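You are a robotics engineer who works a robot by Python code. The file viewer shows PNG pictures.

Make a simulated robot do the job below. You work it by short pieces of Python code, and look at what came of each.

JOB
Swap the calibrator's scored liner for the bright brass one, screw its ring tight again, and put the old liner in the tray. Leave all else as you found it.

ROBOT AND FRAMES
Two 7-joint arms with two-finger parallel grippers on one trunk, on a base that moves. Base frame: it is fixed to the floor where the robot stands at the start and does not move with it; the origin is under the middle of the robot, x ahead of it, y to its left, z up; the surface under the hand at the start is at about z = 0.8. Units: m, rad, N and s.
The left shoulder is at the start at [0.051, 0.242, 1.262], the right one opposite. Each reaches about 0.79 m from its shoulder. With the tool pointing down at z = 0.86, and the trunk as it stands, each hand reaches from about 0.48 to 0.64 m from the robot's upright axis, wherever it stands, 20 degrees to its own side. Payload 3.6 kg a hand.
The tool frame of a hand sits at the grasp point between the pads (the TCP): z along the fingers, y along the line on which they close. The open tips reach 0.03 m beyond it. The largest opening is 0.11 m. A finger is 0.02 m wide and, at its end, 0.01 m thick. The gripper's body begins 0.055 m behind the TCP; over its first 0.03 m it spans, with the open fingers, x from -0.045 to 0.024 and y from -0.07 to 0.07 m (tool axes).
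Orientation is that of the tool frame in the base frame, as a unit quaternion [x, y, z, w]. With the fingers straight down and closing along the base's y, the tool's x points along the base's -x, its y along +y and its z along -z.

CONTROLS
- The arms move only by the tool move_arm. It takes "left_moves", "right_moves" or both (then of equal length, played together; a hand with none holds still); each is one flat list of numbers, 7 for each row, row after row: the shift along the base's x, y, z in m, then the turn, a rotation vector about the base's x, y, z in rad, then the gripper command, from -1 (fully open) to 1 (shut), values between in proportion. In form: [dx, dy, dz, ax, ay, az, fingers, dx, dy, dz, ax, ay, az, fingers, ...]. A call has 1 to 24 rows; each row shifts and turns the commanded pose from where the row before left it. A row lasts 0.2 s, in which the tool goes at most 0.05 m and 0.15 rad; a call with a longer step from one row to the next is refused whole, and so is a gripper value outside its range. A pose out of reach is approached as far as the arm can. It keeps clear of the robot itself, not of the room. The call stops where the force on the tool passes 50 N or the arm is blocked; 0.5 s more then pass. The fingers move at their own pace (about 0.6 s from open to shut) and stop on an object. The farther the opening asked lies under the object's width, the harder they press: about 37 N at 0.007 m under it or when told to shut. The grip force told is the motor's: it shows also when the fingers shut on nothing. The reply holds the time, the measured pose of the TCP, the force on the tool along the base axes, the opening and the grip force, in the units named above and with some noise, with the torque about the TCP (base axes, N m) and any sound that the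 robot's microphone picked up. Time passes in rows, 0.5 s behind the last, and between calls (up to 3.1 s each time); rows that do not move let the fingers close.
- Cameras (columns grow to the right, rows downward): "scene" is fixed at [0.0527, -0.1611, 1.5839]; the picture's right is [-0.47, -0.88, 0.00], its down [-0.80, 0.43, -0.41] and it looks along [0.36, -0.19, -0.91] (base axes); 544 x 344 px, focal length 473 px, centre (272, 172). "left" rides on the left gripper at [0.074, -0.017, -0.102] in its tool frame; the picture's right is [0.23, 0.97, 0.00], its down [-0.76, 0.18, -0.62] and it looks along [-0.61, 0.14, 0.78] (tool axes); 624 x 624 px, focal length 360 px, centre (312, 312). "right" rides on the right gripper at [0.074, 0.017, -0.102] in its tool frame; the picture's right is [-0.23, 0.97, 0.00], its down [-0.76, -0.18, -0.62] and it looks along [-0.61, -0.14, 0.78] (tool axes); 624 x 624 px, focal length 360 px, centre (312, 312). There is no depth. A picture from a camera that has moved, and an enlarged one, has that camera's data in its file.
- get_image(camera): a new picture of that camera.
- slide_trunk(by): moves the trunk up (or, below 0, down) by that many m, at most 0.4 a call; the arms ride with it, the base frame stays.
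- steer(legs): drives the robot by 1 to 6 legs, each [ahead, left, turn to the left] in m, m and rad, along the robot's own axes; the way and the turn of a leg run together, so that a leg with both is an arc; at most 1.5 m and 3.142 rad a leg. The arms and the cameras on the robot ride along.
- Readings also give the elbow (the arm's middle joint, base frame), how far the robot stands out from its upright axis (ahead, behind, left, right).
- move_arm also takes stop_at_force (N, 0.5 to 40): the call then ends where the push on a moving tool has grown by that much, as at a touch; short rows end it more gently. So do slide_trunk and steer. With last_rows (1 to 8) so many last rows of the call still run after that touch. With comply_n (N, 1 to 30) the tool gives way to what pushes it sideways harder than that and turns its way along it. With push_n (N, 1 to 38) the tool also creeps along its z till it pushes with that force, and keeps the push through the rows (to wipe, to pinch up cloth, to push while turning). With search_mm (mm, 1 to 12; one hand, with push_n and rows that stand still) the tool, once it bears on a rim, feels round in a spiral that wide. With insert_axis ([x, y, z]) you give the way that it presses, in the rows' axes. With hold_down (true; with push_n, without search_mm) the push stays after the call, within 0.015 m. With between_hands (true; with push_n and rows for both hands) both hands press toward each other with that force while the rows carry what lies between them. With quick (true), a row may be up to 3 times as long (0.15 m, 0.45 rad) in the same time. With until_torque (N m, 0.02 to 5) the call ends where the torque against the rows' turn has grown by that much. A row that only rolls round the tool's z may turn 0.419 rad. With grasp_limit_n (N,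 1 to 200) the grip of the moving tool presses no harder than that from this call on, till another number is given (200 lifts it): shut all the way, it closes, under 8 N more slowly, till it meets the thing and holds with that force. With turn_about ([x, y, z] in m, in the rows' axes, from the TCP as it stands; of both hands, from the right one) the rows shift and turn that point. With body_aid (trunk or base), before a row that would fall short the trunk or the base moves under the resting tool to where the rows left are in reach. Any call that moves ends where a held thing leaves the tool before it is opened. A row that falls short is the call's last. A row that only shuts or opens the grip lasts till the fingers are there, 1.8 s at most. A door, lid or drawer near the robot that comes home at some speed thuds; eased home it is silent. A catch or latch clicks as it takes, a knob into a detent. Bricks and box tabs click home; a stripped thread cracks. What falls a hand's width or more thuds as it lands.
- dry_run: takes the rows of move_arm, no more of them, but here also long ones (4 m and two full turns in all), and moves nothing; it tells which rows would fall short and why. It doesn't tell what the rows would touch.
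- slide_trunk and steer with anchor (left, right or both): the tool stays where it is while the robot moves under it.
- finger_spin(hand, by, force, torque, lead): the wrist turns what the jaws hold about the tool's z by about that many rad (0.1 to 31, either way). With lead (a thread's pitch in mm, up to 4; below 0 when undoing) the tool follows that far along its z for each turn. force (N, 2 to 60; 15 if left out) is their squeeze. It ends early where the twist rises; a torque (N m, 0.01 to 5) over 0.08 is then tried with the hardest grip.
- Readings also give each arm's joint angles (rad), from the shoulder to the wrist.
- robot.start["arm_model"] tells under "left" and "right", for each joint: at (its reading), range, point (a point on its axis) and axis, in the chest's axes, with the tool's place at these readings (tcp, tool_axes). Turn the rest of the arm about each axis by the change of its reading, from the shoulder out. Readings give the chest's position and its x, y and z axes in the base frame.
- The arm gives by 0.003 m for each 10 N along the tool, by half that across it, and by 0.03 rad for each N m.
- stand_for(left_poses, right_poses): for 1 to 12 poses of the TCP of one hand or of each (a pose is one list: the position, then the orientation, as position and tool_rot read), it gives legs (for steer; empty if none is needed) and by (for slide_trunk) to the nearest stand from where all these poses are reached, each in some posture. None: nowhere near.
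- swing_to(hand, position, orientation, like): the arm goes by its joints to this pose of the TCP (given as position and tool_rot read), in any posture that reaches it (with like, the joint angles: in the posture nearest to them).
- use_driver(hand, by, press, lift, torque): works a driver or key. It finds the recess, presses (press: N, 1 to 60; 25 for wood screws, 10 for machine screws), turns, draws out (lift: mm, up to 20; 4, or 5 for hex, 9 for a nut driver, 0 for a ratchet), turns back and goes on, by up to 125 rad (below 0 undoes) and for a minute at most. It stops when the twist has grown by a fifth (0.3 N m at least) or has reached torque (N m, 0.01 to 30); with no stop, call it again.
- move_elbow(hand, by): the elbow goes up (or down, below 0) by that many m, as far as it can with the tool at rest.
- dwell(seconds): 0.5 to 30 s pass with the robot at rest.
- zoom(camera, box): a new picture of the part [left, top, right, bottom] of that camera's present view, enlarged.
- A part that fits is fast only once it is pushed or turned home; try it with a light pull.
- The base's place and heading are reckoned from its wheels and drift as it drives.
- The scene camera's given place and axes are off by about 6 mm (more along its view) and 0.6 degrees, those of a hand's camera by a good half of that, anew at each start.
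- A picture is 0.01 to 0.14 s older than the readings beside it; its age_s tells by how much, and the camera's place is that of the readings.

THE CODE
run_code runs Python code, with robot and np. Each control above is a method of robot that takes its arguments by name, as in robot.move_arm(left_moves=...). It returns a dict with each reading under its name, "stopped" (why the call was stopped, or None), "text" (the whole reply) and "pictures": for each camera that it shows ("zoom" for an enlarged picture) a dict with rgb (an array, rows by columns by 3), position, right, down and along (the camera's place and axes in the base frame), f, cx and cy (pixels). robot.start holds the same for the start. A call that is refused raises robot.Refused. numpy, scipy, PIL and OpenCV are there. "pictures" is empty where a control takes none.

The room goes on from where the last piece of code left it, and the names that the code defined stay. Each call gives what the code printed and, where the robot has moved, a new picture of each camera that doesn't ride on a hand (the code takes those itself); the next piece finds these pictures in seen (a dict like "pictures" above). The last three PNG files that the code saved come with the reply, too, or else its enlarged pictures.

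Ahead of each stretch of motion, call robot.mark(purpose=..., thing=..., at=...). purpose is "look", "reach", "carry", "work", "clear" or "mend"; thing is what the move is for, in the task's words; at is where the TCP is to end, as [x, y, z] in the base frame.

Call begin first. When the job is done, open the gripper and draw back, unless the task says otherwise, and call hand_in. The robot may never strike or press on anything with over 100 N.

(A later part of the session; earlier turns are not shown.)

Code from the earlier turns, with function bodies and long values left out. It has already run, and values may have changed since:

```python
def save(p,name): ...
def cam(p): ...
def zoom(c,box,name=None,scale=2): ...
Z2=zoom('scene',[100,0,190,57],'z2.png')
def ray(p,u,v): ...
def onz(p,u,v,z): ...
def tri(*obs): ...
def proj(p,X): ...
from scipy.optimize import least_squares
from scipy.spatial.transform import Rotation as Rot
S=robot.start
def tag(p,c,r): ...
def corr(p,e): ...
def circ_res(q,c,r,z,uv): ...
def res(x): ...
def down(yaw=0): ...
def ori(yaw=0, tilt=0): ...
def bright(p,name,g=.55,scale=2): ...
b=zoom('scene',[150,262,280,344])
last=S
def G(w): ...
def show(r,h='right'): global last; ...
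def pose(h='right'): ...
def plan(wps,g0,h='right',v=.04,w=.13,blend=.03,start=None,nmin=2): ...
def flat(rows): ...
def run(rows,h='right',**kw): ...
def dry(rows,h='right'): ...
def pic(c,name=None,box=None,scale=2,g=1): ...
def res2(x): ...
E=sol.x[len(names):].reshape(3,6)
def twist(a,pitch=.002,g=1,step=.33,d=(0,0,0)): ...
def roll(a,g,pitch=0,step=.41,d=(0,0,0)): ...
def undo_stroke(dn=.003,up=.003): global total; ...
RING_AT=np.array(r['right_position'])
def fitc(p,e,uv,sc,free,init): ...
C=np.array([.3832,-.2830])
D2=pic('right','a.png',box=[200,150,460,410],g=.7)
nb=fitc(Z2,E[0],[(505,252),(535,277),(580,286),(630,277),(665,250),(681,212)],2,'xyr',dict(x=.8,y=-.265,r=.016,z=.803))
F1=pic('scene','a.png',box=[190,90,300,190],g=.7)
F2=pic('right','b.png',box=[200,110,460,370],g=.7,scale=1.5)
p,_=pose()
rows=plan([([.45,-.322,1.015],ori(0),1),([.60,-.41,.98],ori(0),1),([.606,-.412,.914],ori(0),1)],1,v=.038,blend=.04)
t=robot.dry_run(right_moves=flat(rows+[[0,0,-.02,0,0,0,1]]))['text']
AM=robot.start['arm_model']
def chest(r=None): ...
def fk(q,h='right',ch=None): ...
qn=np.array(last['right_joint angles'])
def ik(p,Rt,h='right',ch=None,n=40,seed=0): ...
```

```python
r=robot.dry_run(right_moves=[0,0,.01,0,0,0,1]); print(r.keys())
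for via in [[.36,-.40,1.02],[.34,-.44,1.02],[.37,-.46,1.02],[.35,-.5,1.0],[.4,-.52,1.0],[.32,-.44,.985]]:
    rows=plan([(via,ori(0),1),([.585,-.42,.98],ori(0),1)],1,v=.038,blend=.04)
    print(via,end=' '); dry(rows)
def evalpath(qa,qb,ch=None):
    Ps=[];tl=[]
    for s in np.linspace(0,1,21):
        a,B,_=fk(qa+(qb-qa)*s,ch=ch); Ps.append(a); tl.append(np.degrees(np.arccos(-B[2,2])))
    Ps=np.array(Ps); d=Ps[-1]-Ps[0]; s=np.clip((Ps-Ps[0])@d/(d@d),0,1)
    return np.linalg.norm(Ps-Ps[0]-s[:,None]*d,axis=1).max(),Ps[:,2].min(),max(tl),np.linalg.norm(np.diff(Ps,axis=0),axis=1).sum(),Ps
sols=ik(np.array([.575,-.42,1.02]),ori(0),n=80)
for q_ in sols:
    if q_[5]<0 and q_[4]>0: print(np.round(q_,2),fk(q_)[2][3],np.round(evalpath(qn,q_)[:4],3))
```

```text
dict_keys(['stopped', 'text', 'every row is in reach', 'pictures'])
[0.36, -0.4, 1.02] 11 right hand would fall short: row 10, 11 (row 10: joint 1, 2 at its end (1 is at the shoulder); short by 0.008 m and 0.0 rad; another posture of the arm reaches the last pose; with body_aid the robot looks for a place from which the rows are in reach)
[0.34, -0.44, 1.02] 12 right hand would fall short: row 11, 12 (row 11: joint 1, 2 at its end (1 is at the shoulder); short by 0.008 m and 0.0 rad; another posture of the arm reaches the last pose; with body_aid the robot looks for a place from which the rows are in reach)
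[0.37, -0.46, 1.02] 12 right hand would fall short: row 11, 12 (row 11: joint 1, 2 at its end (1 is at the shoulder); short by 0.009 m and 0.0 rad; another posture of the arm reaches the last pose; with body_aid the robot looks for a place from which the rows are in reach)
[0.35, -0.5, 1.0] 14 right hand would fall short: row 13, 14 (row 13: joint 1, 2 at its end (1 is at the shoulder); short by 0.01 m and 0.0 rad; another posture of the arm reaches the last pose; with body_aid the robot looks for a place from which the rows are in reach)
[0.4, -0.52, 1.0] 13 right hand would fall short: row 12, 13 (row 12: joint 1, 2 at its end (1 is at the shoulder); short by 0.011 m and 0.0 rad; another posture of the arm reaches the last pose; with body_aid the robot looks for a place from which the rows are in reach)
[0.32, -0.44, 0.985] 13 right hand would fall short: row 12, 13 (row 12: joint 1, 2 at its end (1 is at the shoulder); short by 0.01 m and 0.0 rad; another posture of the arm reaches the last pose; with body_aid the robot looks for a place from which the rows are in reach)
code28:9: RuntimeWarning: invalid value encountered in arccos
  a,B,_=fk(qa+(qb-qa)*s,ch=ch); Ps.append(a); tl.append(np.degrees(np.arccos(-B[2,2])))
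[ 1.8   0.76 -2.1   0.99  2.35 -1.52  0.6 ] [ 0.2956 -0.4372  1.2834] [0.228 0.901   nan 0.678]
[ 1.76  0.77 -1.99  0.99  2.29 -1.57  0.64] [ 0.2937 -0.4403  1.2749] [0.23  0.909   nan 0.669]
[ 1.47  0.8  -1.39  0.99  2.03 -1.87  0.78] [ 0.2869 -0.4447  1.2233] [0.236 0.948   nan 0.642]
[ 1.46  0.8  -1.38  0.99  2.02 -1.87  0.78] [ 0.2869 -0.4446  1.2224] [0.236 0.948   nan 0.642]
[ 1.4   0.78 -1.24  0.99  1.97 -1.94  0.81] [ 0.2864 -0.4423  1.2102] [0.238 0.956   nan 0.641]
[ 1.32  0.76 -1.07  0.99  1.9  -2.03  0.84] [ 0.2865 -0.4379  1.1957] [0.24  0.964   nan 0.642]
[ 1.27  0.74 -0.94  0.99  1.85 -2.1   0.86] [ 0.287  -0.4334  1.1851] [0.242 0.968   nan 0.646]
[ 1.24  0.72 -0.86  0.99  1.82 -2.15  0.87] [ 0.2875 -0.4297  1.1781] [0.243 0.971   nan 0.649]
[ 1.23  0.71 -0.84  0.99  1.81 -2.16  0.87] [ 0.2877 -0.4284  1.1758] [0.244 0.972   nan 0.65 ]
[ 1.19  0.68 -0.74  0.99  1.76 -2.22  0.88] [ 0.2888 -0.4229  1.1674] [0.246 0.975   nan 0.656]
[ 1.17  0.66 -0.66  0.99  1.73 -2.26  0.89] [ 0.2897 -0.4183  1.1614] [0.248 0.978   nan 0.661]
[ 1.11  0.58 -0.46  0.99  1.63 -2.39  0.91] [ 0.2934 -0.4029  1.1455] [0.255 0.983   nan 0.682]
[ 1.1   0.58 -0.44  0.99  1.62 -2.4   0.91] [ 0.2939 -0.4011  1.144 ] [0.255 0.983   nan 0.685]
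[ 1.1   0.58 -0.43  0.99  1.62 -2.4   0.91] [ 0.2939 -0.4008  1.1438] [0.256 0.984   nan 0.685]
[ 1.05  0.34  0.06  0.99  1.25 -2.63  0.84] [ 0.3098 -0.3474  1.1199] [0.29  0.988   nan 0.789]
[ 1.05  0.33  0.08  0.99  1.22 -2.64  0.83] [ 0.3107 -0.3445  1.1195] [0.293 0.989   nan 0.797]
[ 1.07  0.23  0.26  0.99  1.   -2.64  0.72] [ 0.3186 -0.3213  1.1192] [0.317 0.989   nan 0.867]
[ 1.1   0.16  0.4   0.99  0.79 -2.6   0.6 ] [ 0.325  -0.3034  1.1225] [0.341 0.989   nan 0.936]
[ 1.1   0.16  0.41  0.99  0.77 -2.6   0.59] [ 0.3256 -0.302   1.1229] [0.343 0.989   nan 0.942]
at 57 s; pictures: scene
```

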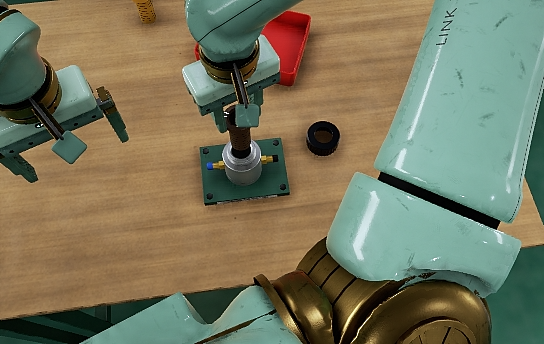

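```python
def ikn(p,Rt,q0,ch=None,wt=1e-3,h='right'):
    rg=np.array(AM[h]['range'])
    def f(q):
        a,B,_=fk(q,h,ch); return np.r_[a-p,.2*Rot.from_matrix(B@Rt.as_matrix().T).as_rotvec(),wt*(q-q0)]
    s=least_squares(f,np.clip(q0,rg[:,0]+.03,rg[:,1]-.03),bounds=(rg[:,0]+.02,rg[:,1]-.02)); return s.x,np.linalg.norm(s.fun[:6])
def evalpath(qa,qb,ch=None):
    Ps=[];tl=[]
    for s in np.linspace(0,1,21):
        a,B,_=fk(qa+(qb-qa)*s,ch=ch); Ps.append(a); tl.append(np.degrees(np.arccos(np.clip(-B[2,2],-1,1))))
    Ps=np.array(Ps); d=Ps[-1]-Ps[0]; s=np.clip((Ps-Ps[0])@d/(d@d),0,1)
    return np.linalg.norm(Ps-Ps[0]-s[:,None]*d,axis=1).max(),Ps[:,2].min(),max(tl),np.linalg.norm(np.diff(Ps,axis=0),axis=1).sum(),Ps
p,_=pose(); goal=np.array([.585,-.42,1.02])
for via in [[.39,-.36,1.03],[.38,-.42,1.03],[.42,-.42,1.03],[.38,-.48,1.03]]:
    qa,_=ikn(np.array(via),ori(0),qn)
    for end in [[.575,-.42,1.02],[.52,-.45,1.02],[.46,-.48,1.02]]:
        for like in ([1.2,.75,-.85,1.2,1.85,-2.1,.9],[.8,.9,-.6,1.5,1.85,-2.1,.9]):
            qb,_=ikn(np.array(end),ori(0),np.array(like)); ev=evalpath(qa,qb)
            print(via,end,np.round(qb,2),np.round(ev[:4],3),'total %.3f'%(ev[3]+np.linalg.norm(via-p)+np.linalg.norm(goal-end)))
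```

```text
[0.39, -0.36, 1.03] [0.575, -0.42, 1.02] [ 1.24  0.72 -0.87  0.99  1.82 -2.14  0.87] [0.203 0.964 9.504 0.517] total 0.604
[0.39, -0.36, 1.03] [0.575, -0.42, 1.02] [ 1.17  0.67 -0.69  0.99  1.74 -2.25  0.89] [ 0.209  0.97  10.903  0.525] total 0.611
[0.39, -0.36, 1.03] [0.52, -0.45, 1.02] [ 1.12  0.94 -0.86  1.29  1.94 -2.14  0.94] [0.159 0.992 7.171 0.4  ] total 0.548
[0.39, -0.36, 1.03] [0.52, -0.45, 1.02] [ 1.02  0.88 -0.66  1.29  1.9  -2.28  0.99] [0.161 0.996 7.884 0.403] total 0.551
[0.39, -0.36, 1.03] [0.46, -0.48, 1.02] [ 1.    1.18 -0.85  1.52  2.01 -2.04  0.92] [0.103 1.011 6.136 0.305] total 0.520
[0.39, -0.36, 1.03] [0.46, -0.48, 1.02] [ 0.84  1.1  -0.59  1.52  1.99 -2.2   0.98] [0.101 1.015 6.41  0.301] total 0.516
[0.38, -0.42, 1.03] [0.575, -0.42, 1.02] [ 1.24  0.72 -0.87  0.99  1.82 -2.14  0.87] [0.145 0.959 8.144 0.424] total 0.569
[0.38, -0.42, 1.03] [0.575, -0.42, 1.02] [ 1.17  0.67 -0.69  0.99  1.74 -2.25  0.89] [0.151 0.965 7.208 0.429] total 0.574
[0.38, -0.42, 1.03] [0.52, -0.45, 1.02] [ 1.12  0.94 -0.86  1.29  1.94 -2.14  0.94] [0.118 0.986 5.401 0.315] total 0.522
[0.38, -0.42, 1.03] [0.52, -0.45, 1.02] [ 1.02  0.88 -0.66  1.29  1.9  -2.28  0.99] [0.121 0.99  4.34  0.317] total 0.524
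[0.38, -0.42, 1.03] [0.46, -0.48, 1.02] [ 1.    1.18 -0.85  1.52  2.01 -2.04  0.92] [0.09  1.007 2.806 0.223] total 0.497
[0.38, -0.42, 1.03] [0.46, -0.48, 1.02] [ 0.84  1.1  -0.59  1.52  1.99 -2.2   0.98] [0.089 1.011 3.017 0.22 ] total 0.494
[0.42, -0.42, 1.03] [0.575, -0.42, 1.02] [ 1.24  0.72 -0.87  0.99  1.82 -2.14  0.87] [0.185 0.951 8.724 0.518] total 0.668
[0.42, -0.42, 1.03] [0.575, -0.42, 1.02] [ 1.17  0.67 -0.69  0.99  1.74 -2.25  0.89] [0.19  0.956 7.439 0.523] total 0.674
[0.42, -0.42, 1.03] [0.52, -0.45, 1.02] [ 1.12  0.94 -0.86  1.29  1.94 -2.14  0.94] [0.16  0.982 5.861 0.394] total 0.606
[0.42, -0.42, 1.03] [0.52, -0.45, 1.02] [ 1.02  0.88 -0.66  1.29  1.9  -2.28  0.99] [0.162 0.986 4.858 0.396] total 0.608
[0.42, -0.42, 1.03] [0.46, -0.48, 1.02] [ 1.    1.18 -0.85  1.52  2.01 -2.04  0.92] [0.118 1.006 3.848 0.29 ] total 0.569
[0.42, -0.42, 1.03] [0.46, -0.48, 1.02] [ 0.84  1.1  -0.59  1.52  1.99 -2.2   0.98] [0.117 1.009 3.824 0.286] total 0.565
[0.38, -0.48, 1.03] [0.575, -0.42, 1.02] [ 1.24  0.72 -0.87  0.99  1.82 -2.14  0.87] [0.102 0.951 8.836 0.378] total 0.584
[0.38, -0.48, 1.03] [0.575, -0.42, 1.02] [ 1.17  0.67 -0.69  0.99  1.74 -2.25  0.89] [0.105 0.956 7.453 0.381] total 0.586
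[0.38, -0.48, 1.03] [0.52, -0.45, 1.02] [ 1.12  0.94 -0.86  1.29  1.94 -2.14  0.94] [0.073 0.979 6.117 0.271] total 0.538
[0.38, -0.48, 1.03] [0.52, -0.45, 1.02] [ 1.02  0.88 -0.66  1.29  1.9  -2.28  0.99] [0.075 0.983 5.094 0.272] total 0.539
[0.38, -0.48, 1.03] [0.46, -0.48, 1.02] [ 1.    1.18 -0.85  1.52  2.01 -2.04  0.92] [0.057 1.002 3.441 0.175] total 0.509
[0.38, -0.48, 1.03] [0.46, -0.48, 1.02] [ 0.84  1.1  -0.59  1.52  1.99 -2.2   0.98] [0.057 1.005 2.645 0.174] total 0.508
at 57 s; pictures: none, as the robot has not moved
```

```python
rows=plan([([.38,-.42,1.03],ori(0),1)],1,v=.042)
r=run(rows)
end=[.55,-.44,1.025]
qb,_=ikn(np.array(end),ori(0),np.array([1.1,.8,-.75,1.2,1.85,-2.2,.9])); ev=evalpath(np.array(r['right_joint angles']),qb); print(qb,ev[:4])
r=show(robot.swing_to(hand='right',position=end,orientation=ori(0).as_quat().tolist(),like=qb.tolist()))
H0=pic('right','a.png',g=.7,scale=1.3)
if not r['stopped']:
    r=show(robot.slide_trunk(by=-.12,anchor='both'))
    print(r['text'])
```

```text
t 58.7 stop None | p [ 0.3796 -0.4177  1.0316] yaw 0.004 zax [ 0.006  0.002 -1.   ] F [0.8, -0.1, -2.6] T [0.01, -0.03, 0.01] w 0.0432 gf 36.8 q [-0.489, 1.962, 0.216, 2.0, 2.08, -1.274, 0.899]
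    ["right joints allow a turn about the tool's z of: [2.618, -4.014]"]
[ 1.1475  0.8004 -0.7548  1.1295  1.8596 -2.2344  0.9263] (np.float64(0.13409776016372643), np.float64(0.9804818609742567), np.float64(6.156688529358936), np.float64(0.3676928182368863))
Traceback (most recent call last):
  File "code30", line 6, in <module>
    r=show(robot.swing_to(hand='right',position=end,orientation=ori(0).as_quat().tolist(),like=qb.tolist()))
           ~~~~~~~~~~~~~~^^^^^^^^^^^^^^^^^^^^^^^^^^^^^^^^^^^^^^^^^^^^^^^^^^^^^^^^^^^^^^^^^^^^^^^^^^^^^^^^^^
Refused: it found no way there; nothing moved
at 59 s; pictures: scene
```

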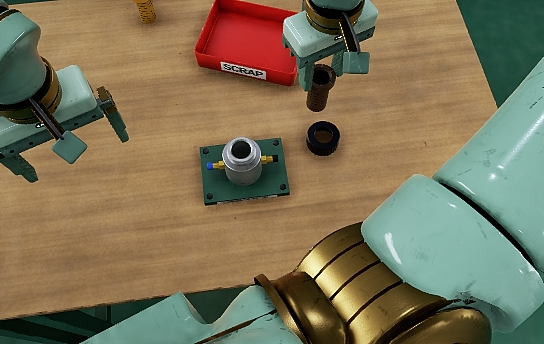

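```python
qn=np.array(last['right_joint angles'])
for wps in [[([.60,-.42,1.0],ori(0),1)],[([.39,-.48,1.03],ori(0),1),([.60,-.42,1.0],ori(0),1)],[([.38,-.53,1.03],ori(0),1),([.60,-.42,1.0],ori(0),1)]]:
    dry(plan(wps,1))
for end in [[.52,-.45,1.03],[.49,-.46,1.03],[.46,-.47,1.03]]:
    qb,_=ikn(np.array(end),ori(0),np.array([.9,1.,-.75,1.4,1.95,-2.1,.9])); ev=evalpath(qn,qb); print(end,qb,np.array(ev[:4]))
```

```text
7 right hand would fall short: row 6, 7 (row 6: joint 1, 2 at its end (1 is at the shoulder); short by 0.014 m and 0.0 rad; another posture of the arm reaches the last pose; with body_aid the robot looks for a place from which the rows are in reach)
9 right hand would fall short: row 8, 9 (row 8: joint 1, 2 at its end (1 is at the shoulder); short by 0.016 m and 0.0 rad; another posture of the arm reaches the last pose; with body_aid the robot looks for a place from which the rows are in reach)
11 right hand would fall short: row 10, 11 (row 10: joint 1, 2 at its end (1 is at the shoulder); short by 0.019 m and 0.0 rad; another posture of the arm reaches the last pose; with body_aid the robot looks for a place from which the rows are in reach)
[0.52, -0.45, 1.03] [ 1.0991  0.9265 -0.7798  1.294   1.9531 -2.2244  0.9849] [0.1166 0.9954 5.1338 0.3098]
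[0.49, -0.46, 1.03] [ 1.0242  1.0359 -0.7594  1.4313  2.001  -2.1966  1.0087] [0.1027 1.0065 3.8776 0.26  ]
[0.46, -0.47, 1.03] [ 0.9426  1.146  -0.7321  1.551   2.0327 -2.1436  1.0061] [0.0881 1.016  2.7477 0.2151]
at 59 s; pictures: scene
```

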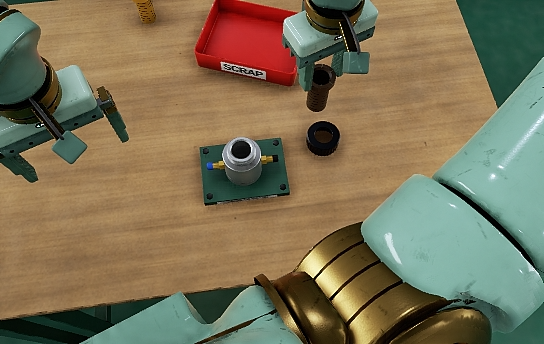

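```python
for end in [[.49,-.46,1.03],[.46,-.47,1.03]]:
    qb,_=ikn(np.array(end),ori(0),np.array([.9,1.,-.75,1.4,1.95,-2.1,.9]))
    try:
        r=show(robot.swing_to(hand='right',position=end,orientation=ori(0).as_quat().tolist(),like=qb.tolist())); break
    except robot.Refused as ex: print(end,ex)
H0=pic('right','a.png',g=.7,scale=1.3)
dry(plan([([.60,-.42,1.0],ori(0),1),([.60,-.42,.9],ori(0),1)],1))
```

```text
[0.49, -0.46, 1.03] it found no way there; nothing moved
[0.46, -0.47, 1.03] it found no way there; nothing moved
10 right hand would fall short: row 6, 7, 8, 9, 10 (row 6: joint 1, 2 at its end (1 is at the shoulder); short by 0.009 m and 0.0 rad; another posture of the arm reaches the last pose; with body_aid the robot looks for a place from which the rows are in reach)
at 59 s; pictures: scene, a.png
```

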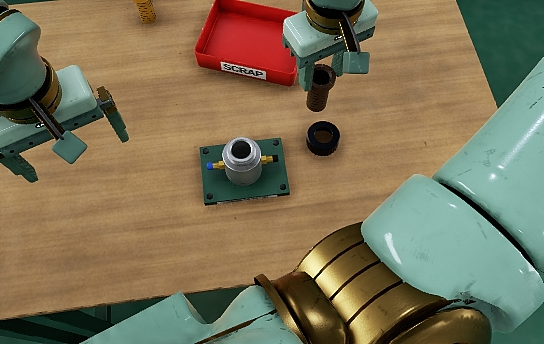

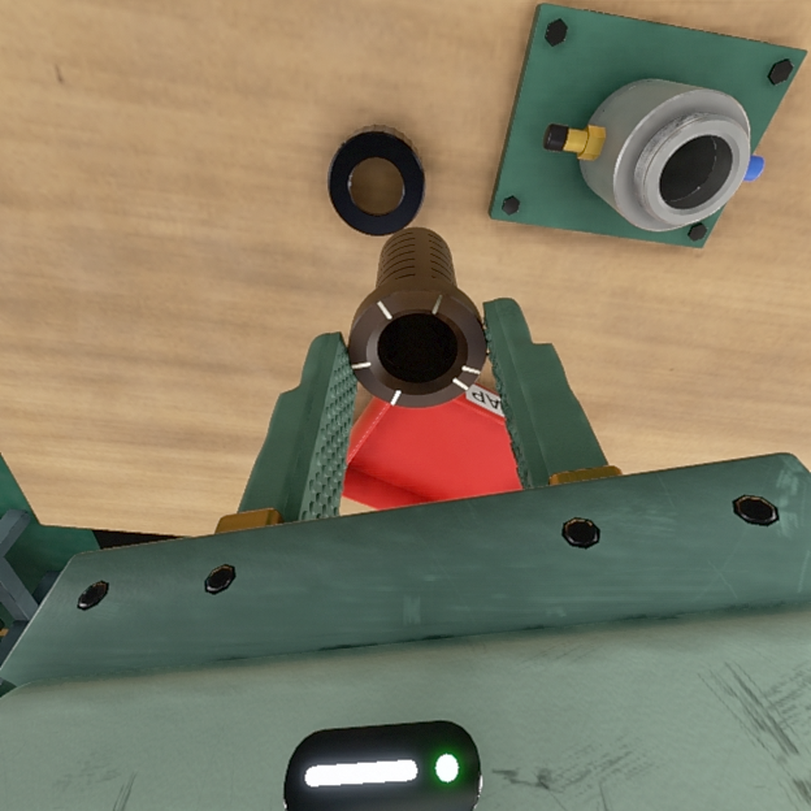

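```python
done=False
for end in [[.49,-.46,1.03],[.44,-.48,1.03],[.40,-.52,1.03],[.44,-.50,.99]]:
    for like in ([1.4,1.2,-1.4,1.5,2.05,-1.7,.8],[1.1,1.2,-1.0,1.5,2.05,-1.9,.9],[.6,1.1,-.4,1.6,2.05,-2.2,1.0]):
        qb,_=ikn(np.array(end),ori(0),np.array(like)); ev=evalpath(qn,qb); print(end,np.round(qb,2),np.array(ev[:4]),end=' ')
        if ev[1]<.965: print('skip'); continue
        try:
            r=show(robot.swing_to(hand='right',position=end,orientation=ori(0).as_quat().tolist(),like=qb.tolist())); done=True; break
        except robot.Refused as ex: print(ex)
    if done: break
```

```text
[0.49, -0.46, 1.03] [ 1.46  1.14 -1.43  1.43  2.08 -1.84  0.87] [0.1007 0.9885 8.0794 0.2737] t 62.4 stop None | p [ 0.4891 -0.4605  1.0311] yaw -0.002 zax [-0.002 -0.002 -1.   ] F [-0.1, -0.1, -2.0] T [0.01, -0.01, 0.01] w 0.0432 gf 36.8 q [1.442, 1.138, -1.398, 1.431, 2.075, -1.862, 0.883]
at 62 s; pictures: scene
```

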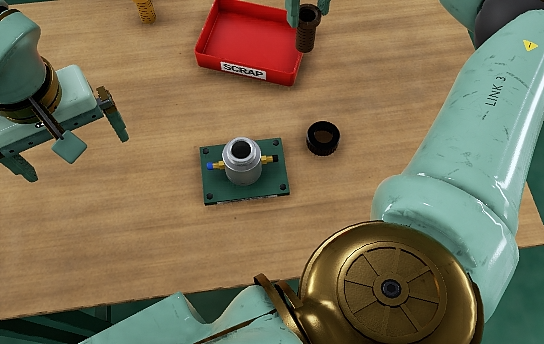

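```python
rows=plan([([.595,-.425,1.02],ori(0),1)],1,v=.04); dry(rows)
if robot.dry_run(right_moves=flat(rows))['text'].startswith('every'):
    r=run(rows)
    H0=pic('right','a.png',g=.7,scale=1.3)
    r=show(robot.slide_trunk(by=-.10,anchor='left')); print(r['text'])
    H1=pic('right','b.png',g=.7,scale=1.3)
```

```text
5 every row is in reach
t 63.9 stop None | p [ 0.5975 -0.4263  1.019 ] yaw 0.004 zax [ 0.002 -0.002 -1.   ] F [-0.1, 0.6, -2.1] T [0.03, 0.0, 0.03] w 0.0432 gf 36.8 q [1.48, 0.693, -1.36, 0.784, 2.0, -1.868, 0.67]
    ["right joints allow a turn about the tool's z of: [2.443, -3.665]"]
t 66.1 stop None | p [ 0.5958 -0.4228  0.9195] yaw 0.004 zax [ 0.002 -0.002 -1.   ] F [0.1, 1.1, -1.9] T [-0.03, -0.02, -0.01] w 0.0432 gf 37.0 q [1.37, 0.791, -1.025, 1.051, 1.902, -2.059, 0.86]
time: 66.1
left_position: [0.4059, -0.0696, 1.0617]
left_tool_rot: [0.0, 1.0, 0.0, 0.0]
left_wrist_force: [-0.4, -0.9, -0.6]
left_torque: [0.0, 0.03, 0.01]
left_grip_width: 0.1102
left_grasp_force: 0.0
left_joint angles: [1.962, 0.017, -1.518, 1.604, -1.997, 1.979, -2.194]
left_elbow: [0.387, 0.2156, 1.2314]
right_position: [0.5958, -0.4228, 0.9195]
right_tool_rot: [-0.002, 1.0, -0.001, 0.001]
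right_wrist_force: [0.1, 1.1, -1.9]
right_torque: [-0.03, -0.02, -0.01]
right_grip_width: 0.0432
right_grasp_force: 37.0
right_joint angles: [1.37, 0.791, -1.025, 1.051, 1.902, -2.059, 0.86]
right_elbow: [0.3091, -0.4457, 1.0919]
trunk travel left (down, up): [-0.277, 0.486]
robot x, y, heading: [0.0012, 0.0031, 0.0]
stands out: [0.655, 0.271, 0.297, 0.52]
chest position: [0.062, -0.0009, 1.1653]
chest axes: [[0.9857, 0.0, -0.1687], [0.0, 1.0, 0.0003], [0.1687, -0.0003, 0.9857]]
at 66 s; pictures: scene, a.png, b.png
```

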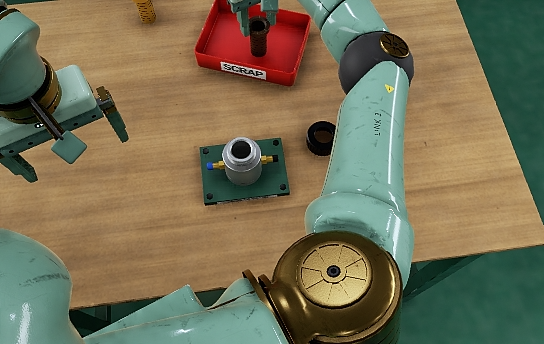

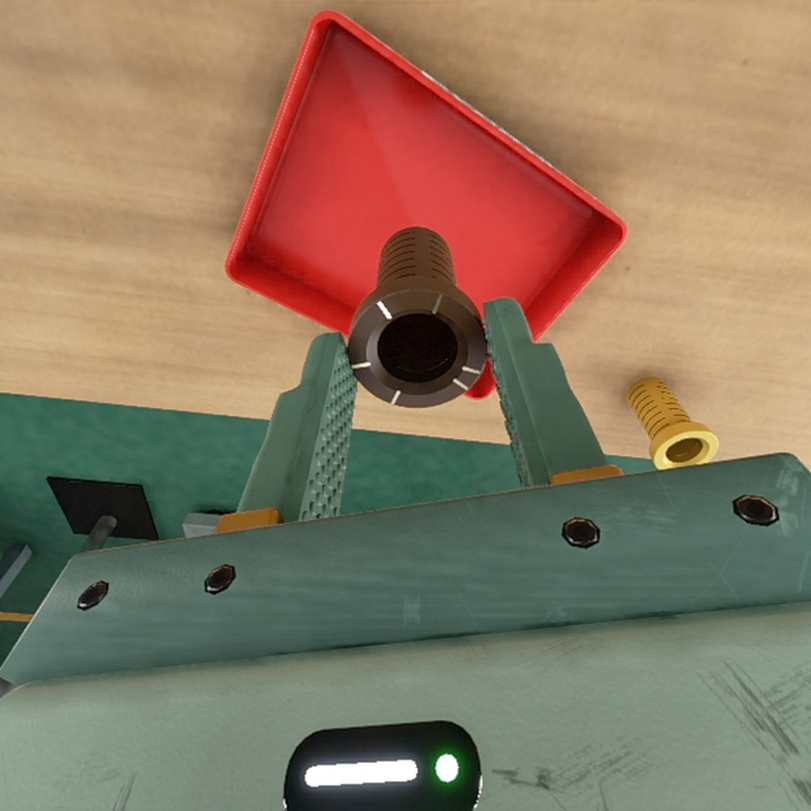

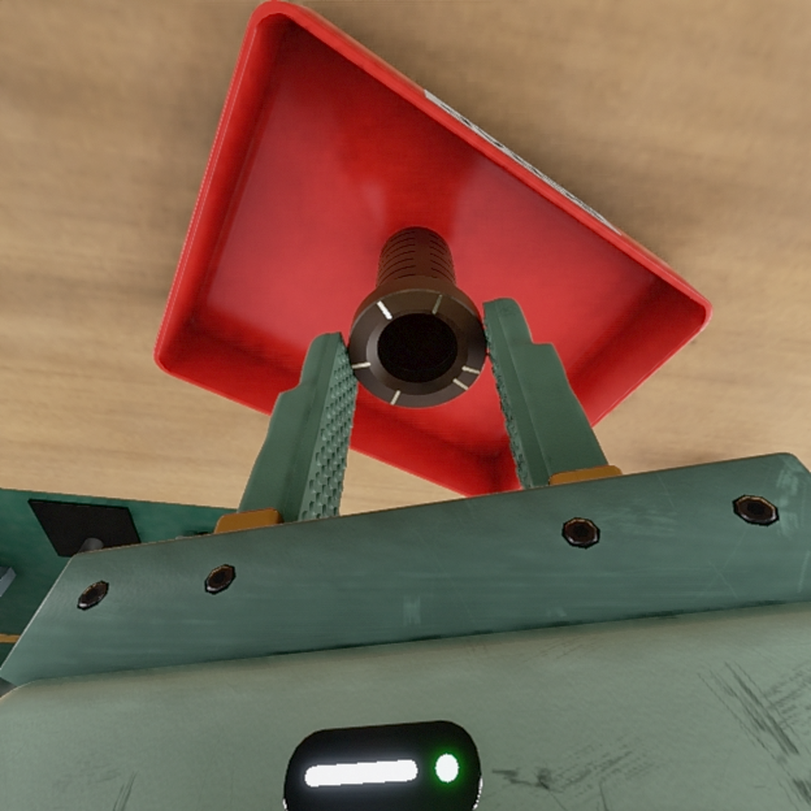

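```python
r=run([[0,0,-.005,0,0,0,1]]*2+[[0,0,-.002,0,0,0,1]]*9,stop_at_force=3)
if r['stopped']:
    robot.mark(purpose='clear',thing='scored liner',at=[.596,-.423,.97])
    r=run([[0,0,0,0,0,0,G(.05)],[0,0,0,0,0,0,G(.072)]])
H2=pic('right','a.png',g=.7,scale=1.3)
H3=pic('scene','b.png',box=[40,220,300,344],g=.6)
print(fitc(H0,E[2],[(652,457),(685,468),(718,443),(690,432)],1.3,'xy',dict(x=.8,y=-.265,r=.0219,z=.8765)))
print(fitc(H0,E[2],[(628,393),(648,377),(665,382)],1.3,'xy',dict(x=.8,y=-.265,r=.016,z=.803)))
```

```text
t 68.1 stop stopped in row 8 (right hand): the force on the tool changed by as much as was asked; the commanded pose now lies on the row's line, as far along as the tool got | p [ 0.5967 -0.4241  0.9019] yaw 0.004 zax [ 0.002 -0.004 -1.   ] F [0.5, 0.2, -1.4] T [0.01, 0.02, 0.0] w 0.0432 gf 36.7 q [1.342, 0.778, -1.021, 1.031, 1.864, -2.014, 0.827]
    ["right joints allow a turn about the tool's z of: [2.269, -3.84]", "stopped in row 8 (right hand): the force on the tool changed by as much as was asked; the commanded pose now lies on the row's line, as far along as the tool got"]
t 69.1 stop None | p [ 0.5959 -0.4242  0.9024] yaw 0.004 zax [ 0.    -0.002 -1.   ] F [0.0, 0.5, 0.1] T [-0.01, 0.01, -0.01] w 0.0724 gf 0.1 q [1.34, 0.78, -1.021, 1.035, 1.866, -2.014, 0.831]
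    ["right joints allow a turn about the tool's z of: [2.269, -3.84]"]
({'x': np.float64(0.7943), 'y': np.float64(-0.2668)}, array([-0.5,  2.3, -0.7,  2.1]))
({'x': np.float64(0.7961), 'y': np.float64(-0.2646)}, array([ 0.2, -0.2,  0.2]))
at 69 s; pictures: scene, a.png, b.png
```

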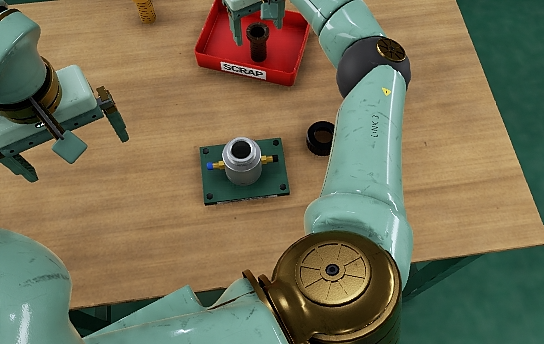

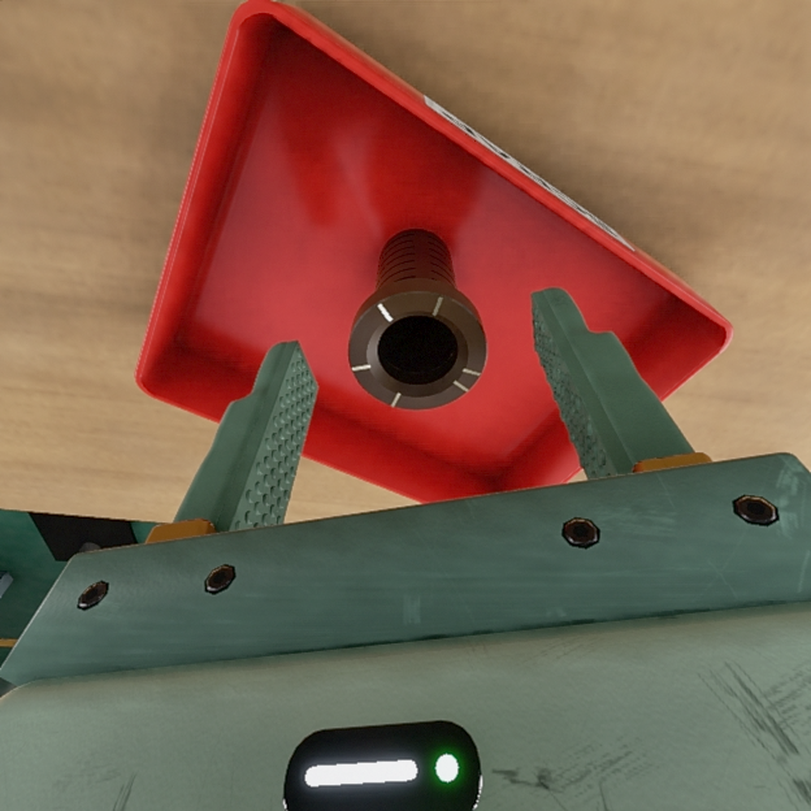

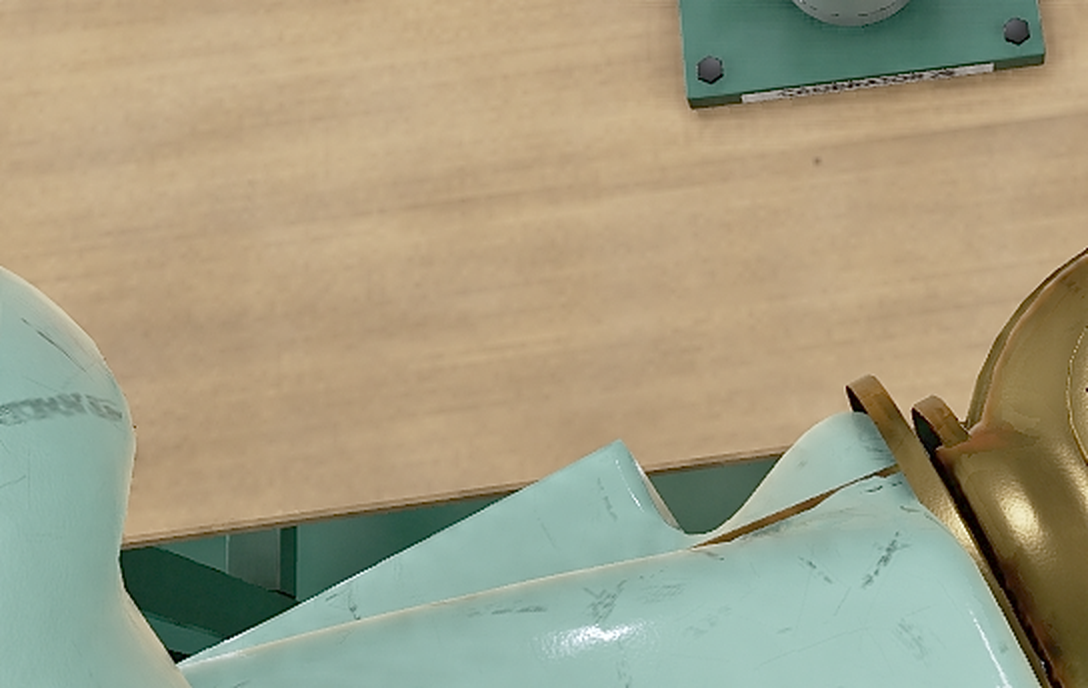

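```python
def ch_at(d):
    t=.0877-d*.818; return np.array([.0324-d*.297,0,1.2643+d*.99]),Rot.from_rotvec([0,t,0]).as_matrix()
def family(p,Rt,ch,j3s=(-2.4,-2.,-1.6,-1.2,-.8)):
    rg=np.array(AM['right']['range'])
    for j3 in j3s:
        def f(q):
            a,B,_=fk(q,'right',ch); return np.r_[a-p,.2*Rot.from_matrix(B@Rt.as_matrix().T).as_rotvec(),.05*(q[2]-j3)]
        s=least_squares(f,[-j3*.9+.2,.9,j3,1.4,2.,-1.7,1.],bounds=(rg[:,0]+.02,rg[:,1]-.02))
        print('   ',np.round(s.x,2),'err %.4f'%np.linalg.norm(s.fun[:6]),'elbow',fk(s.x,'right',ch)[2][3])
NEW=np.array([.7958,-.2658])
for d,t in [(-.25,20),(-.22,22),(-.2,25),(-.28,17)]:
    Rt=ori(0,np.radians(t)); tcp=np.r_[NEW,.870]-Rt.as_matrix()[:,2]*.0305; print('new',d,t,tcp); family(tcp,Rt,ch_at(d),(-1.6,-1.2))
for d in (0,-.1):
  for yaw in (0,.6):
    for zt in (.975,.897):
        Rt=ori(yaw,np.radians(20)); tcp=np.r_[C,zt]-Rt.as_matrix()[:,2]*.0305; print('cal',d,yaw,tcp); family(tcp,Rt,ch_at(d),(-2.4,-1.8,-1.2))
print('ring'); family(np.r_[C,.92],ori(0),ch_at(0)); print('ring on table'); family(RING_AT,ori(1.5),ch_at(0))
# chest's front corner
o1,d1=ray(corr(tag(b,'scene',S),E[0]),125,125); o2,d2=ray(corr(H3,E[0]),310,220)
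A_=np.zeros((3,3));b_=np.zeros(3)
for (o,d),(cp,cR) in (((o1,d1),chest(S)),((o2,d2),chest())):
    o=cR.T@(o-cp); d=cR.T@d; Mx=np.eye(3)-np.outer(d,d); A_+=Mx; b_+=Mx@o
print('corner in chest',np.linalg.solve(A_,b_))
```

```text
new -0.25 20 [ 0.7854 -0.2658  0.8987]
    [ 1.98  0.24 -1.6   0.41  2.03 -1.59  0.65] err 0.0000 elbow [ 0.4334 -0.2871  1.0464]
    [ 1.9   0.23 -1.2   0.41  1.69 -1.69  0.68] err 0.0000 elbow [ 0.4349 -0.2849  1.0339]
new -0.22 22 [ 0.7844 -0.2658  0.8983]
    [ 1.9   0.25 -1.6   0.45  1.96 -1.47  0.63] err 0.0000 elbow [ 0.4253 -0.2918  1.0597]
    [ 1.82  0.24 -1.2   0.45  1.63 -1.58  0.65] err 0.0000 elbow [ 0.4262 -0.2894  1.0454]
new -0.2 25 [ 0.7829 -0.2658  0.8976]
    [ 1.84  0.31 -1.6   0.57  1.87 -1.36  0.66] err 0.0000 elbow [ 0.4165 -0.3095  1.0675]
    [ 1.74  0.3  -1.2   0.56  1.57 -1.5   0.68] err 0.0000 elbow [ 0.4169 -0.3061  1.0467]
new -0.28 17 [ 0.7869 -0.2658  0.8992]
    [ 2.05  0.13 -1.6   0.19  2.12 -1.72  0.59] err 0.0023 elbow [ 0.443  -0.2541  1.0327]
    [ 2.02  0.13 -1.2   0.19  1.74 -1.77  0.6 ] err 0.0023 elbow [ 0.443  -0.254   1.0327]
cal 0 0 [ 0.3728 -0.283   1.0037]
    [ 2.09  1.15 -2.4   2.4   1.33 -1.25  1.74] err 0.0000 elbow [ 0.1918 -0.5188  1.3036]
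    [ 1.56  1.27 -1.8   2.4   1.4  -1.49  1.68] err 0.0000 elbow [ 0.1714 -0.5305  1.2446]
    [ 1.02  1.25 -1.2   2.4   1.45 -1.68  1.66] err 0.0000 elbow [ 0.1568 -0.5294  1.1977]
cal 0 0 [ 0.3728 -0.283   0.9257]
    [ 1.81  1.07 -2.4   2.28  1.02 -1.12  1.84] err 0.0000 elbow [ 0.2206 -0.5054  1.2677]
    [ 1.31  1.2  -1.8   2.28  1.11 -1.34  1.69] err 0.0000 elbow [ 0.1812 -0.5215  1.2083]
    [ 0.78  1.18 -1.2   2.28  1.16 -1.51  1.59] err 0.0000 elbow [ 0.151  -0.52    1.1592]
cal 0 0.6 [ 0.3746 -0.2889  1.0037]
    [ 2.12  1.3  -2.4   2.32  1.5  -1.04  0.78] err 0.0000 elbow [ 0.1541 -0.5364  1.2893]
    [ 1.58  1.37 -1.8   2.32  1.54 -1.22  0.77] err 0.0000 elbow [ 0.1404 -0.5417  1.2492]
    [ 1.03  1.36 -1.2   2.32  1.56 -1.35  0.76] err 0.0000 elbow [ 0.1312 -0.5412  1.2178]
cal 0 0.6 [ 0.3746 -0.2889  0.9257]
    [ 1.84  1.19 -2.4   2.2   1.17 -0.83  0.87] err 0.0000 elbow [ 0.1865 -0.5243  1.2661]
    [ 1.33  1.29 -1.8   2.2   1.26 -1.03  0.77] err 0.0000 elbow [ 0.1565 -0.5336  1.2202]
    [ 0.8   1.28 -1.2   2.2   1.3  -1.19  0.71] err 0.0000 elbow [ 0.1347 -0.5328  1.1826]
cal -0.1 0 [ 0.3728 -0.283   1.0037]
    [ 2.59  1.24 -2.4   2.49  1.85 -1.47  1.63] err 0.0120 elbow [ 0.177  -0.5298  1.2388]
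    [ 2.05  1.33 -1.8   2.49  1.91 -1.71  1.7 ] err 0.0120 elbow [ 0.1806 -0.5376  1.187 ]
    [ 1.49  1.32 -1.2   2.49  1.97 -1.9   1.76] err 0.0120 elbow [ 0.1845 -0.5369  1.1471]
cal -0.1 0 [ 0.3728 -0.283   0.9257]
    [ 2.25  1.23 -2.4   2.49  1.44 -1.34  1.73] err 0.0078 elbow [ 0.1983 -0.5292  1.2037]
    [ 1.71  1.33 -1.8   2.49  1.51 -1.55  1.7 ] err 0.0078 elbow [ 0.1843 -0.5372  1.1528]
    [ 1.16  1.32 -1.2   2.49  1.56 -1.72  1.7 ] err 0.0078 elbow [ 0.1748 -0.5365  1.1133]
cal -0.1 0.6 [ 0.3746 -0.2889  1.0037]
    [ 2.61  1.44 -2.4   2.47  1.93 -1.41  0.81] err 0.0000 elbow [ 0.1364 -0.5482  1.1946]
    [ 2.04  1.48 -1.8   2.47  1.95 -1.51  0.84] err 0.0000 elbow [ 0.1378 -0.5495  1.1731]
    [ 1.47  1.47 -1.2   2.47  1.97 -1.59  0.87] err 0.0000 elbow [ 0.1391 -0.5494  1.1571]
cal -0.1 0.6 [ 0.3746 -0.2889  0.9257]
    [ 2.29  1.42 -2.4   2.44  1.56 -1.19  0.8 ] err 0.0000 elbow [ 0.1498 -0.5468  1.1788]
    [ 1.72  1.46 -1.8   2.44  1.59 -1.29  0.81] err 0.0000 elbow [ 0.1433 -0.5485  1.1546]
    [ 1.15  1.46 -1.2   2.44  1.61 -1.37  0.81] err 0.0000 elbow [ 0.139  -0.5483  1.1363]
ring
    [ 1.88  0.91 -2.4   2.03  1.68 -1.08  1.42] err 0.0000 elbow [ 0.259  -0.4752  1.2872]
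    [ 1.58  1.03 -2.    2.03  1.68 -1.35  1.44] err 0.0000 elbow [ 0.2327 -0.4958  1.2357]
    [ 1.25  1.07 -1.6   2.03  1.68 -1.57  1.47] err 0.0000 elbow [ 0.2121 -0.5013  1.1926]
    [ 0.92  1.04 -1.2   2.03  1.69 -1.78  1.49] err 0.0000 elbow [ 0.1928 -0.4973  1.1497]
    [ 0.61  0.93 -0.8   2.03  1.7  -2.05  1.52] err 0.0000 elbow [ 0.1713 -0.4797  1.0982]
ring on table
    [ 1.65  1.16 -2.4   1.68  1.67 -0.87 -0.69] err 0.0000 elbow [ 0.1942 -0.5197  1.2408]
    [ 1.36  1.24 -2.    1.68  1.63 -1.03 -0.68] err 0.0000 elbow [ 0.1696 -0.5277  1.2142]
    [ 1.05  1.26 -1.6   1.68  1.6  -1.16 -0.67] err 0.0000 elbow [ 0.1516 -0.5298  1.1916]
    [ 0.73  1.24 -1.2   1.68  1.57 -1.29 -0.67] err 0.0000 elbow [ 0.1354 -0.5282  1.1683]
    [ 0.43  1.18 -0.8   1.68  1.54 -1.44 -0.67] err 0.0000 elbow [ 0.1176 -0.5214  1.1386]
corner in chest [ 0.0951 -0.1333  0.0076]
at 69 s; pictures: none, as the robot has not moved
```

```python
TI=np.radians(20); Rt=ori(0,TI); zt=Rt.as_matrix()[:,2]
GRASP=np.r_[NEW,.870]-zt*.0305
p,_=pose()
robot.mark(purpose='reach',thing='bright brass liner',at=GRASP.tolist())
rows=plan([([p[0],p[1],.945],ori(0),G(.072)),([.69,-.34,.965],Rt,G(.072))],G(.072),v=.038,blend=.02); dry(rows)
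print(np.cumsum(np.array(rows)[:,:3],0)+p)
r=run(rows)
J0=pic('right','a.png',g=.8,scale=1.3)
r=show(robot.slide_trunk(by=-.14,anchor='right')); print(r['text'])
rows=plan([(GRASP+[-.004,0,.04],Rt,G(.068))],G(.072),v=.035); dry(rows+[[.004,0,-.04,0,0,0,0]])
```

```text
6 every row is in reach
[[ 0.5959 -0.4242  0.9205]
 [ 0.605  -0.416   0.9464]
 [ 0.6313 -0.3925  0.9525]
 [ 0.658  -0.3687  0.9582]
 [ 0.6807 -0.3484  0.963 ]
 [ 0.69   -0.34    0.965 ]]
t 70.9 stop None | p [ 0.6896 -0.3396  0.9636] yaw -0.004 zax [ 0.3426  0.0013 -0.9395] F [-0.8, -0.6, 1.3] T [0.0, 0.01, -0.05] w 0.0724 gf 0.0 q [1.435, 0.606, -0.977, 1.025, 1.566, -1.733, 0.829]
    ["right joints allow a turn about the tool's z of: [2.094, -3.84]"]
t 73.7 stop None | p [ 0.6879 -0.34    0.9649] yaw -0.004 zax [ 0.3445  0.0013 -0.9388] F [-0.2, -0.7, 0.2] T [-0.02, 0.03, -0.01] w 0.0724 gf 0.1 q [1.81, 0.747, -0.963, 1.318, 1.95, -2.187, 1.206]
time: 73.7
left_position: [0.4061, -0.0715, 0.9226]
left_tool_rot: [0.0, 1.0, 0.0, 0.0]
left_wrist_force: [0.3, 0.6, 0.9]
left_torque: [0.01, -0.02, 0.03]
left_grip_width: 0.1102
left_grasp_force: 0.0
left_joint angles: [2.306, 0.016, -1.627, 1.785, -1.721, 1.737, -1.941]
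left_elbow: [0.4239, 0.2166, 1.138]
right_position: [0.6879, -0.34, 0.9649]
right_tool_rot: [0.002, 0.985, 0.001, 0.175]
right_wrist_force: [-0.2, -0.7, 0.2]
right_torque: [-0.02, 0.03, -0.01]
right_grip_width: 0.0724
right_grasp_force: 0.1
right_joint angles: [1.81, 0.747, -0.963, 1.318, 1.95, -2.187, 1.206]
right_elbow: [0.3829, -0.4347, 1.0109]
trunk travel left (down, up): [-0.138, 0.625]
robot x, y, heading: [0.0012, 0.0031, 0.0]
stands out: [0.71, 0.271, 0.297, 0.512]
chest position: [0.1183, -0.0006, 1.0242]
chest axes: [[0.9445, 0.0, -0.3285], [0.0, 1.0, 0.0002], [0.3285, -0.0002, 0.9445]]
6 every row is in reach
at 74 s; pictures: scene, a.png
```

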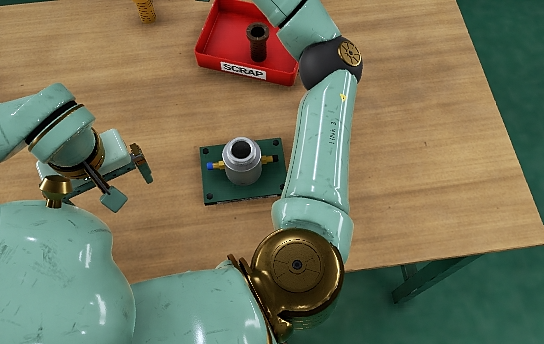

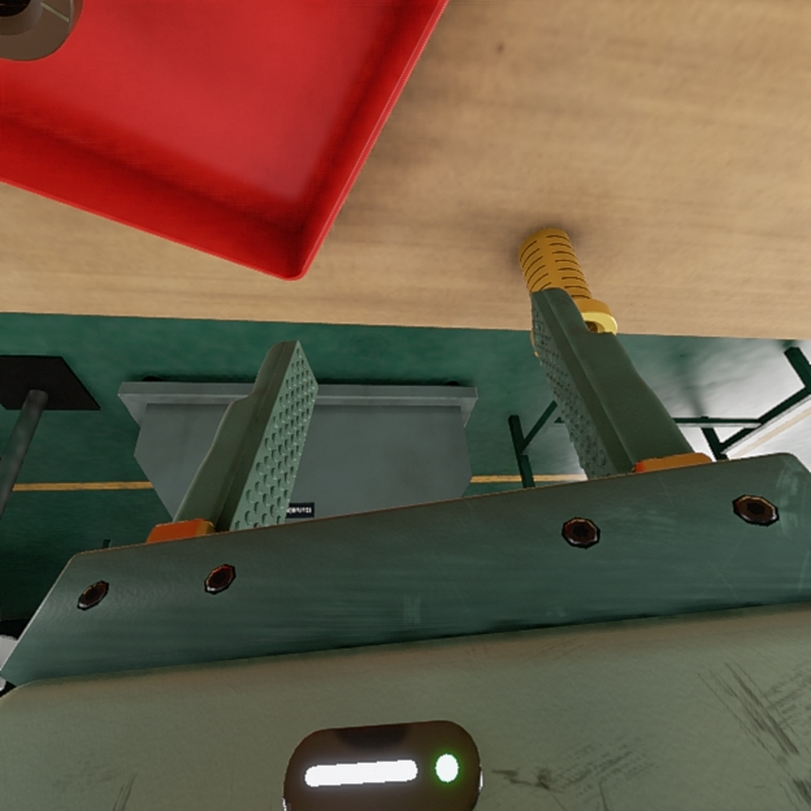

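```python
TI=np.radians(17); Rt=ori(0,TI); zt=Rt.as_matrix()[:,2]
GRASP=np.r_[NEW,.870]-zt*.0305
rows=plan([(GRASP+[-.012,-.005,.05],Rt,G(.07)),(GRASP+[-.002,0,.026],Rt,G(.068))],G(.072),v=.032,blend=.02)
t=robot.dry_run(right_moves=flat(rows+[[.004,0,-.028,0,0,0,0]]))['text']; print(t)
if t.startswith('every'):
    r=run(rows)
    J1=pic('right','a.png',box=[200,60,460,320+30],g=1)
    print(r['chest position'])
```

```text
every row is in reach
t 75.3 stop None | p [ 0.7833 -0.2677  0.9239] yaw 0.001 zax [ 0.2927  0.004  -0.9562] F [-0.1, -0.2, 0.0] T [0.0, 0.02, 0.01] w 0.0694 gf 0.0 q [1.936, 0.229, -0.991, 0.456, 1.602, -1.881, 0.757]
    ["right joints allow a turn about the tool's z of: [2.269, -3.665]"]
[0.1185, -0.0006, 1.0242]
at 75 s; pictures: scene, a.png
```

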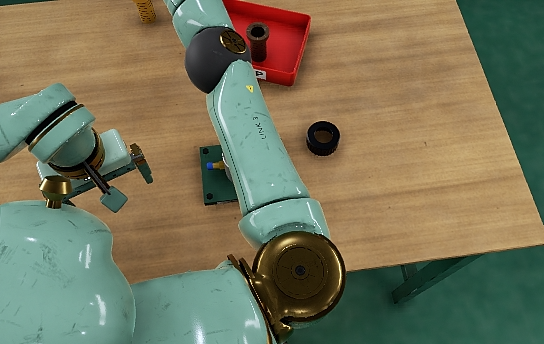

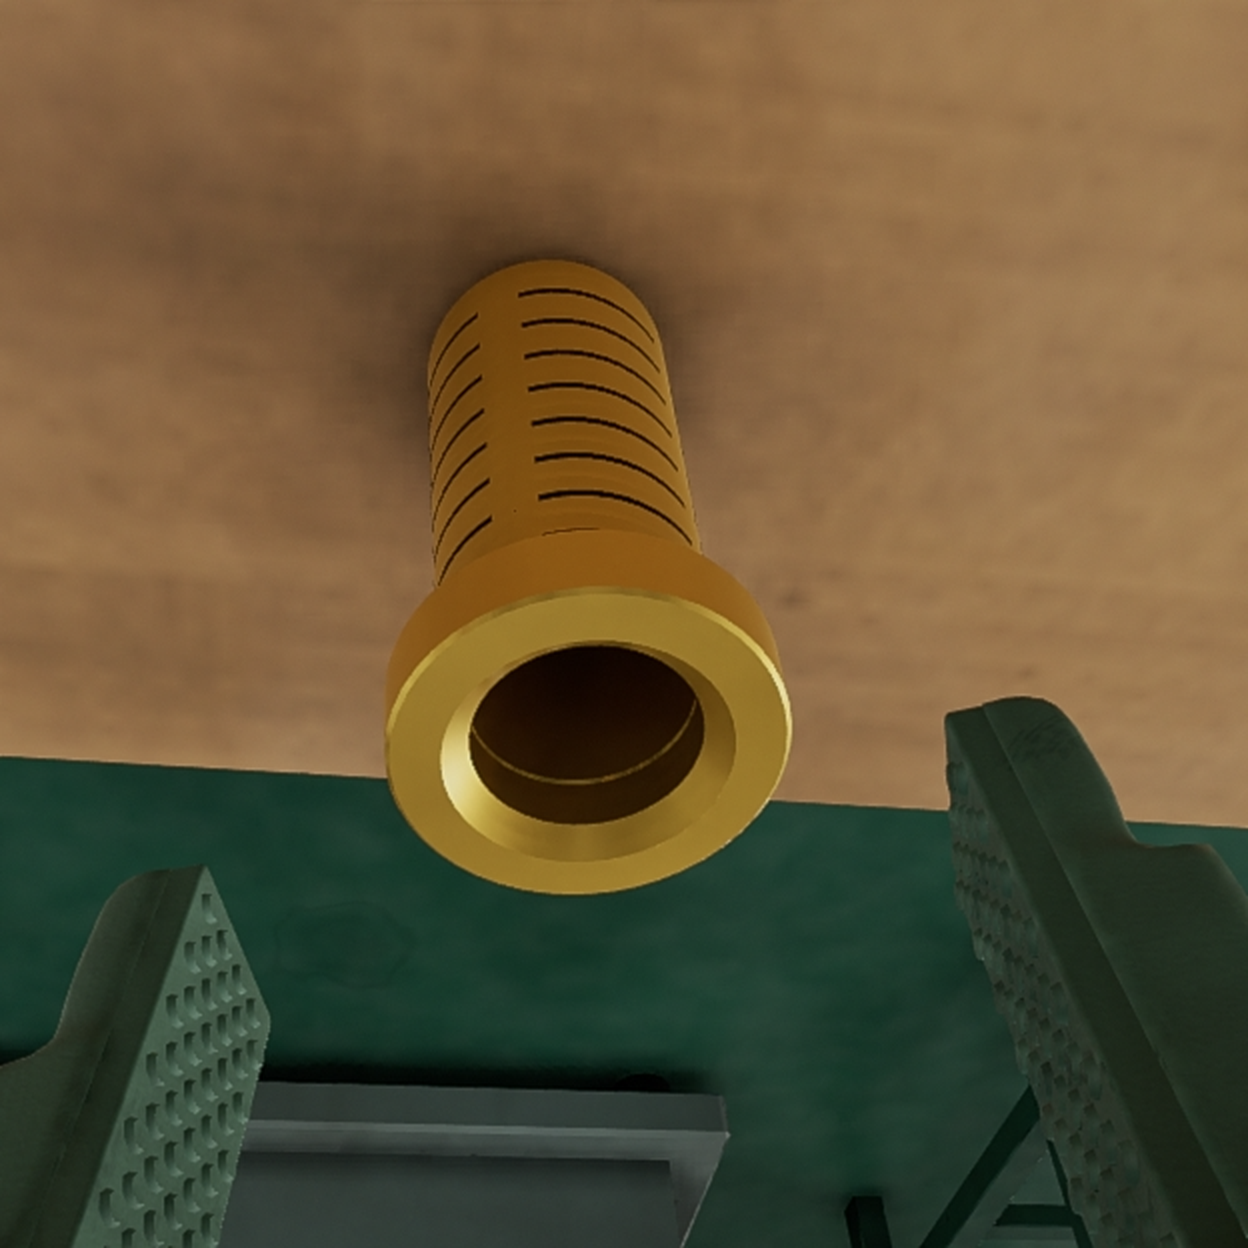

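```python
def fitliner(p,e,sc,top,fb,base,r=.0218,init=(.796,-.266,.876),L=.0735):
    q=corr(p,e)
    def f(x):
        o=list(circ_res(q,x[:2],r,x[2]-.0005,np.array(top)/sc))
        if fb: o+=list(circ_res(q,x[:2],r,x[2]-.010,np.array(fb)/sc))
        if base: o+=list(circ_res(q,x[:2],.016,x[2]-L,np.array(base)/sc))
        return o
    s=least_squares(f,init,x_scale=.001); return s.x,np.round(s.fun,1)
top=[(385,748),(792,728),(575,895),(440,853),(730,843),(600,587)]
print(fitliner(J1,E[2],2,top,[(600,530)],[(550,260),(470,288),(630,290)]))
print(fitliner(J1,E[2],2,top,[(600,530)],None))
# same fit on the old liner, seated and gripped
print(fitliner(D2,E[2],2,[(333,575),(846,560),(588,779),(590,344)],[(590,291)],None,init=(.383,-.283,.903)),D2['tcp'])
print(fitliner(F2,E[2],1.5,[(245,575),(628,562),(437,734),(437,406)],[(437,368)],[(436,232)],init=(.383,-.283,.99)),F2['tcp'])
print(J1['tcp'],last['right_elbow'])
```

```text
(array([ 0.7937, -0.2667,  0.8765]), array([-0.3, -0. , -0.1,  0.7, -0.1, -0.6,  1.1, -0. , -0.3, -0.1]))
(array([ 0.7939, -0.2667,  0.8763]), array([-0.5, -0.1, -0.2,  0.6, -0.2, -0.8,  0.9]))
(array([ 0.3822, -0.2831,  0.9041]), array([-0.4, -0.4,  0.6,  1.2, -0.7])) [ 0.3827 -0.2832  0.926 ]
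(array([ 0.3808, -0.2844,  0.9942]), array([ 0.5,  0.5, -0. ,  0.9,  0.2, -1.6])) [ 0.3831 -0.2853  1.0151]
[ 0.7833 -0.2677  0.9239] [0.4454, -0.286, 1.0403]
at 75 s; pictures: none, as the robot has not moved
```

```python
GRASP=np.array([.7950,-.2667,.8696])-zt*.0305; print(GRASP)
rows=plan([(GRASP,Rt,G(.058))],G(.068),v=.014)
r=run(rows)
J2=pic('right','a.png',box=[185,80,475,370],g=1)
```

```text
[ 0.7861 -0.2667  0.8988]
t 76.3 stop None | p [ 0.7878 -0.2653  0.9005] yaw 0.003 zax [ 0.2889  0.0043 -0.9573] F [-1.7, -0.2, -0.2] T [0.02, 0.02, -0.01] w 0.0596 gf 0.1 q [1.901, 0.215, -0.997, 0.428, 1.567, -1.815, 0.716]
    ["right joints allow a turn about the tool's z of: [2.269, -3.665]"]
at 76 s; pictures: scene, a.png
```

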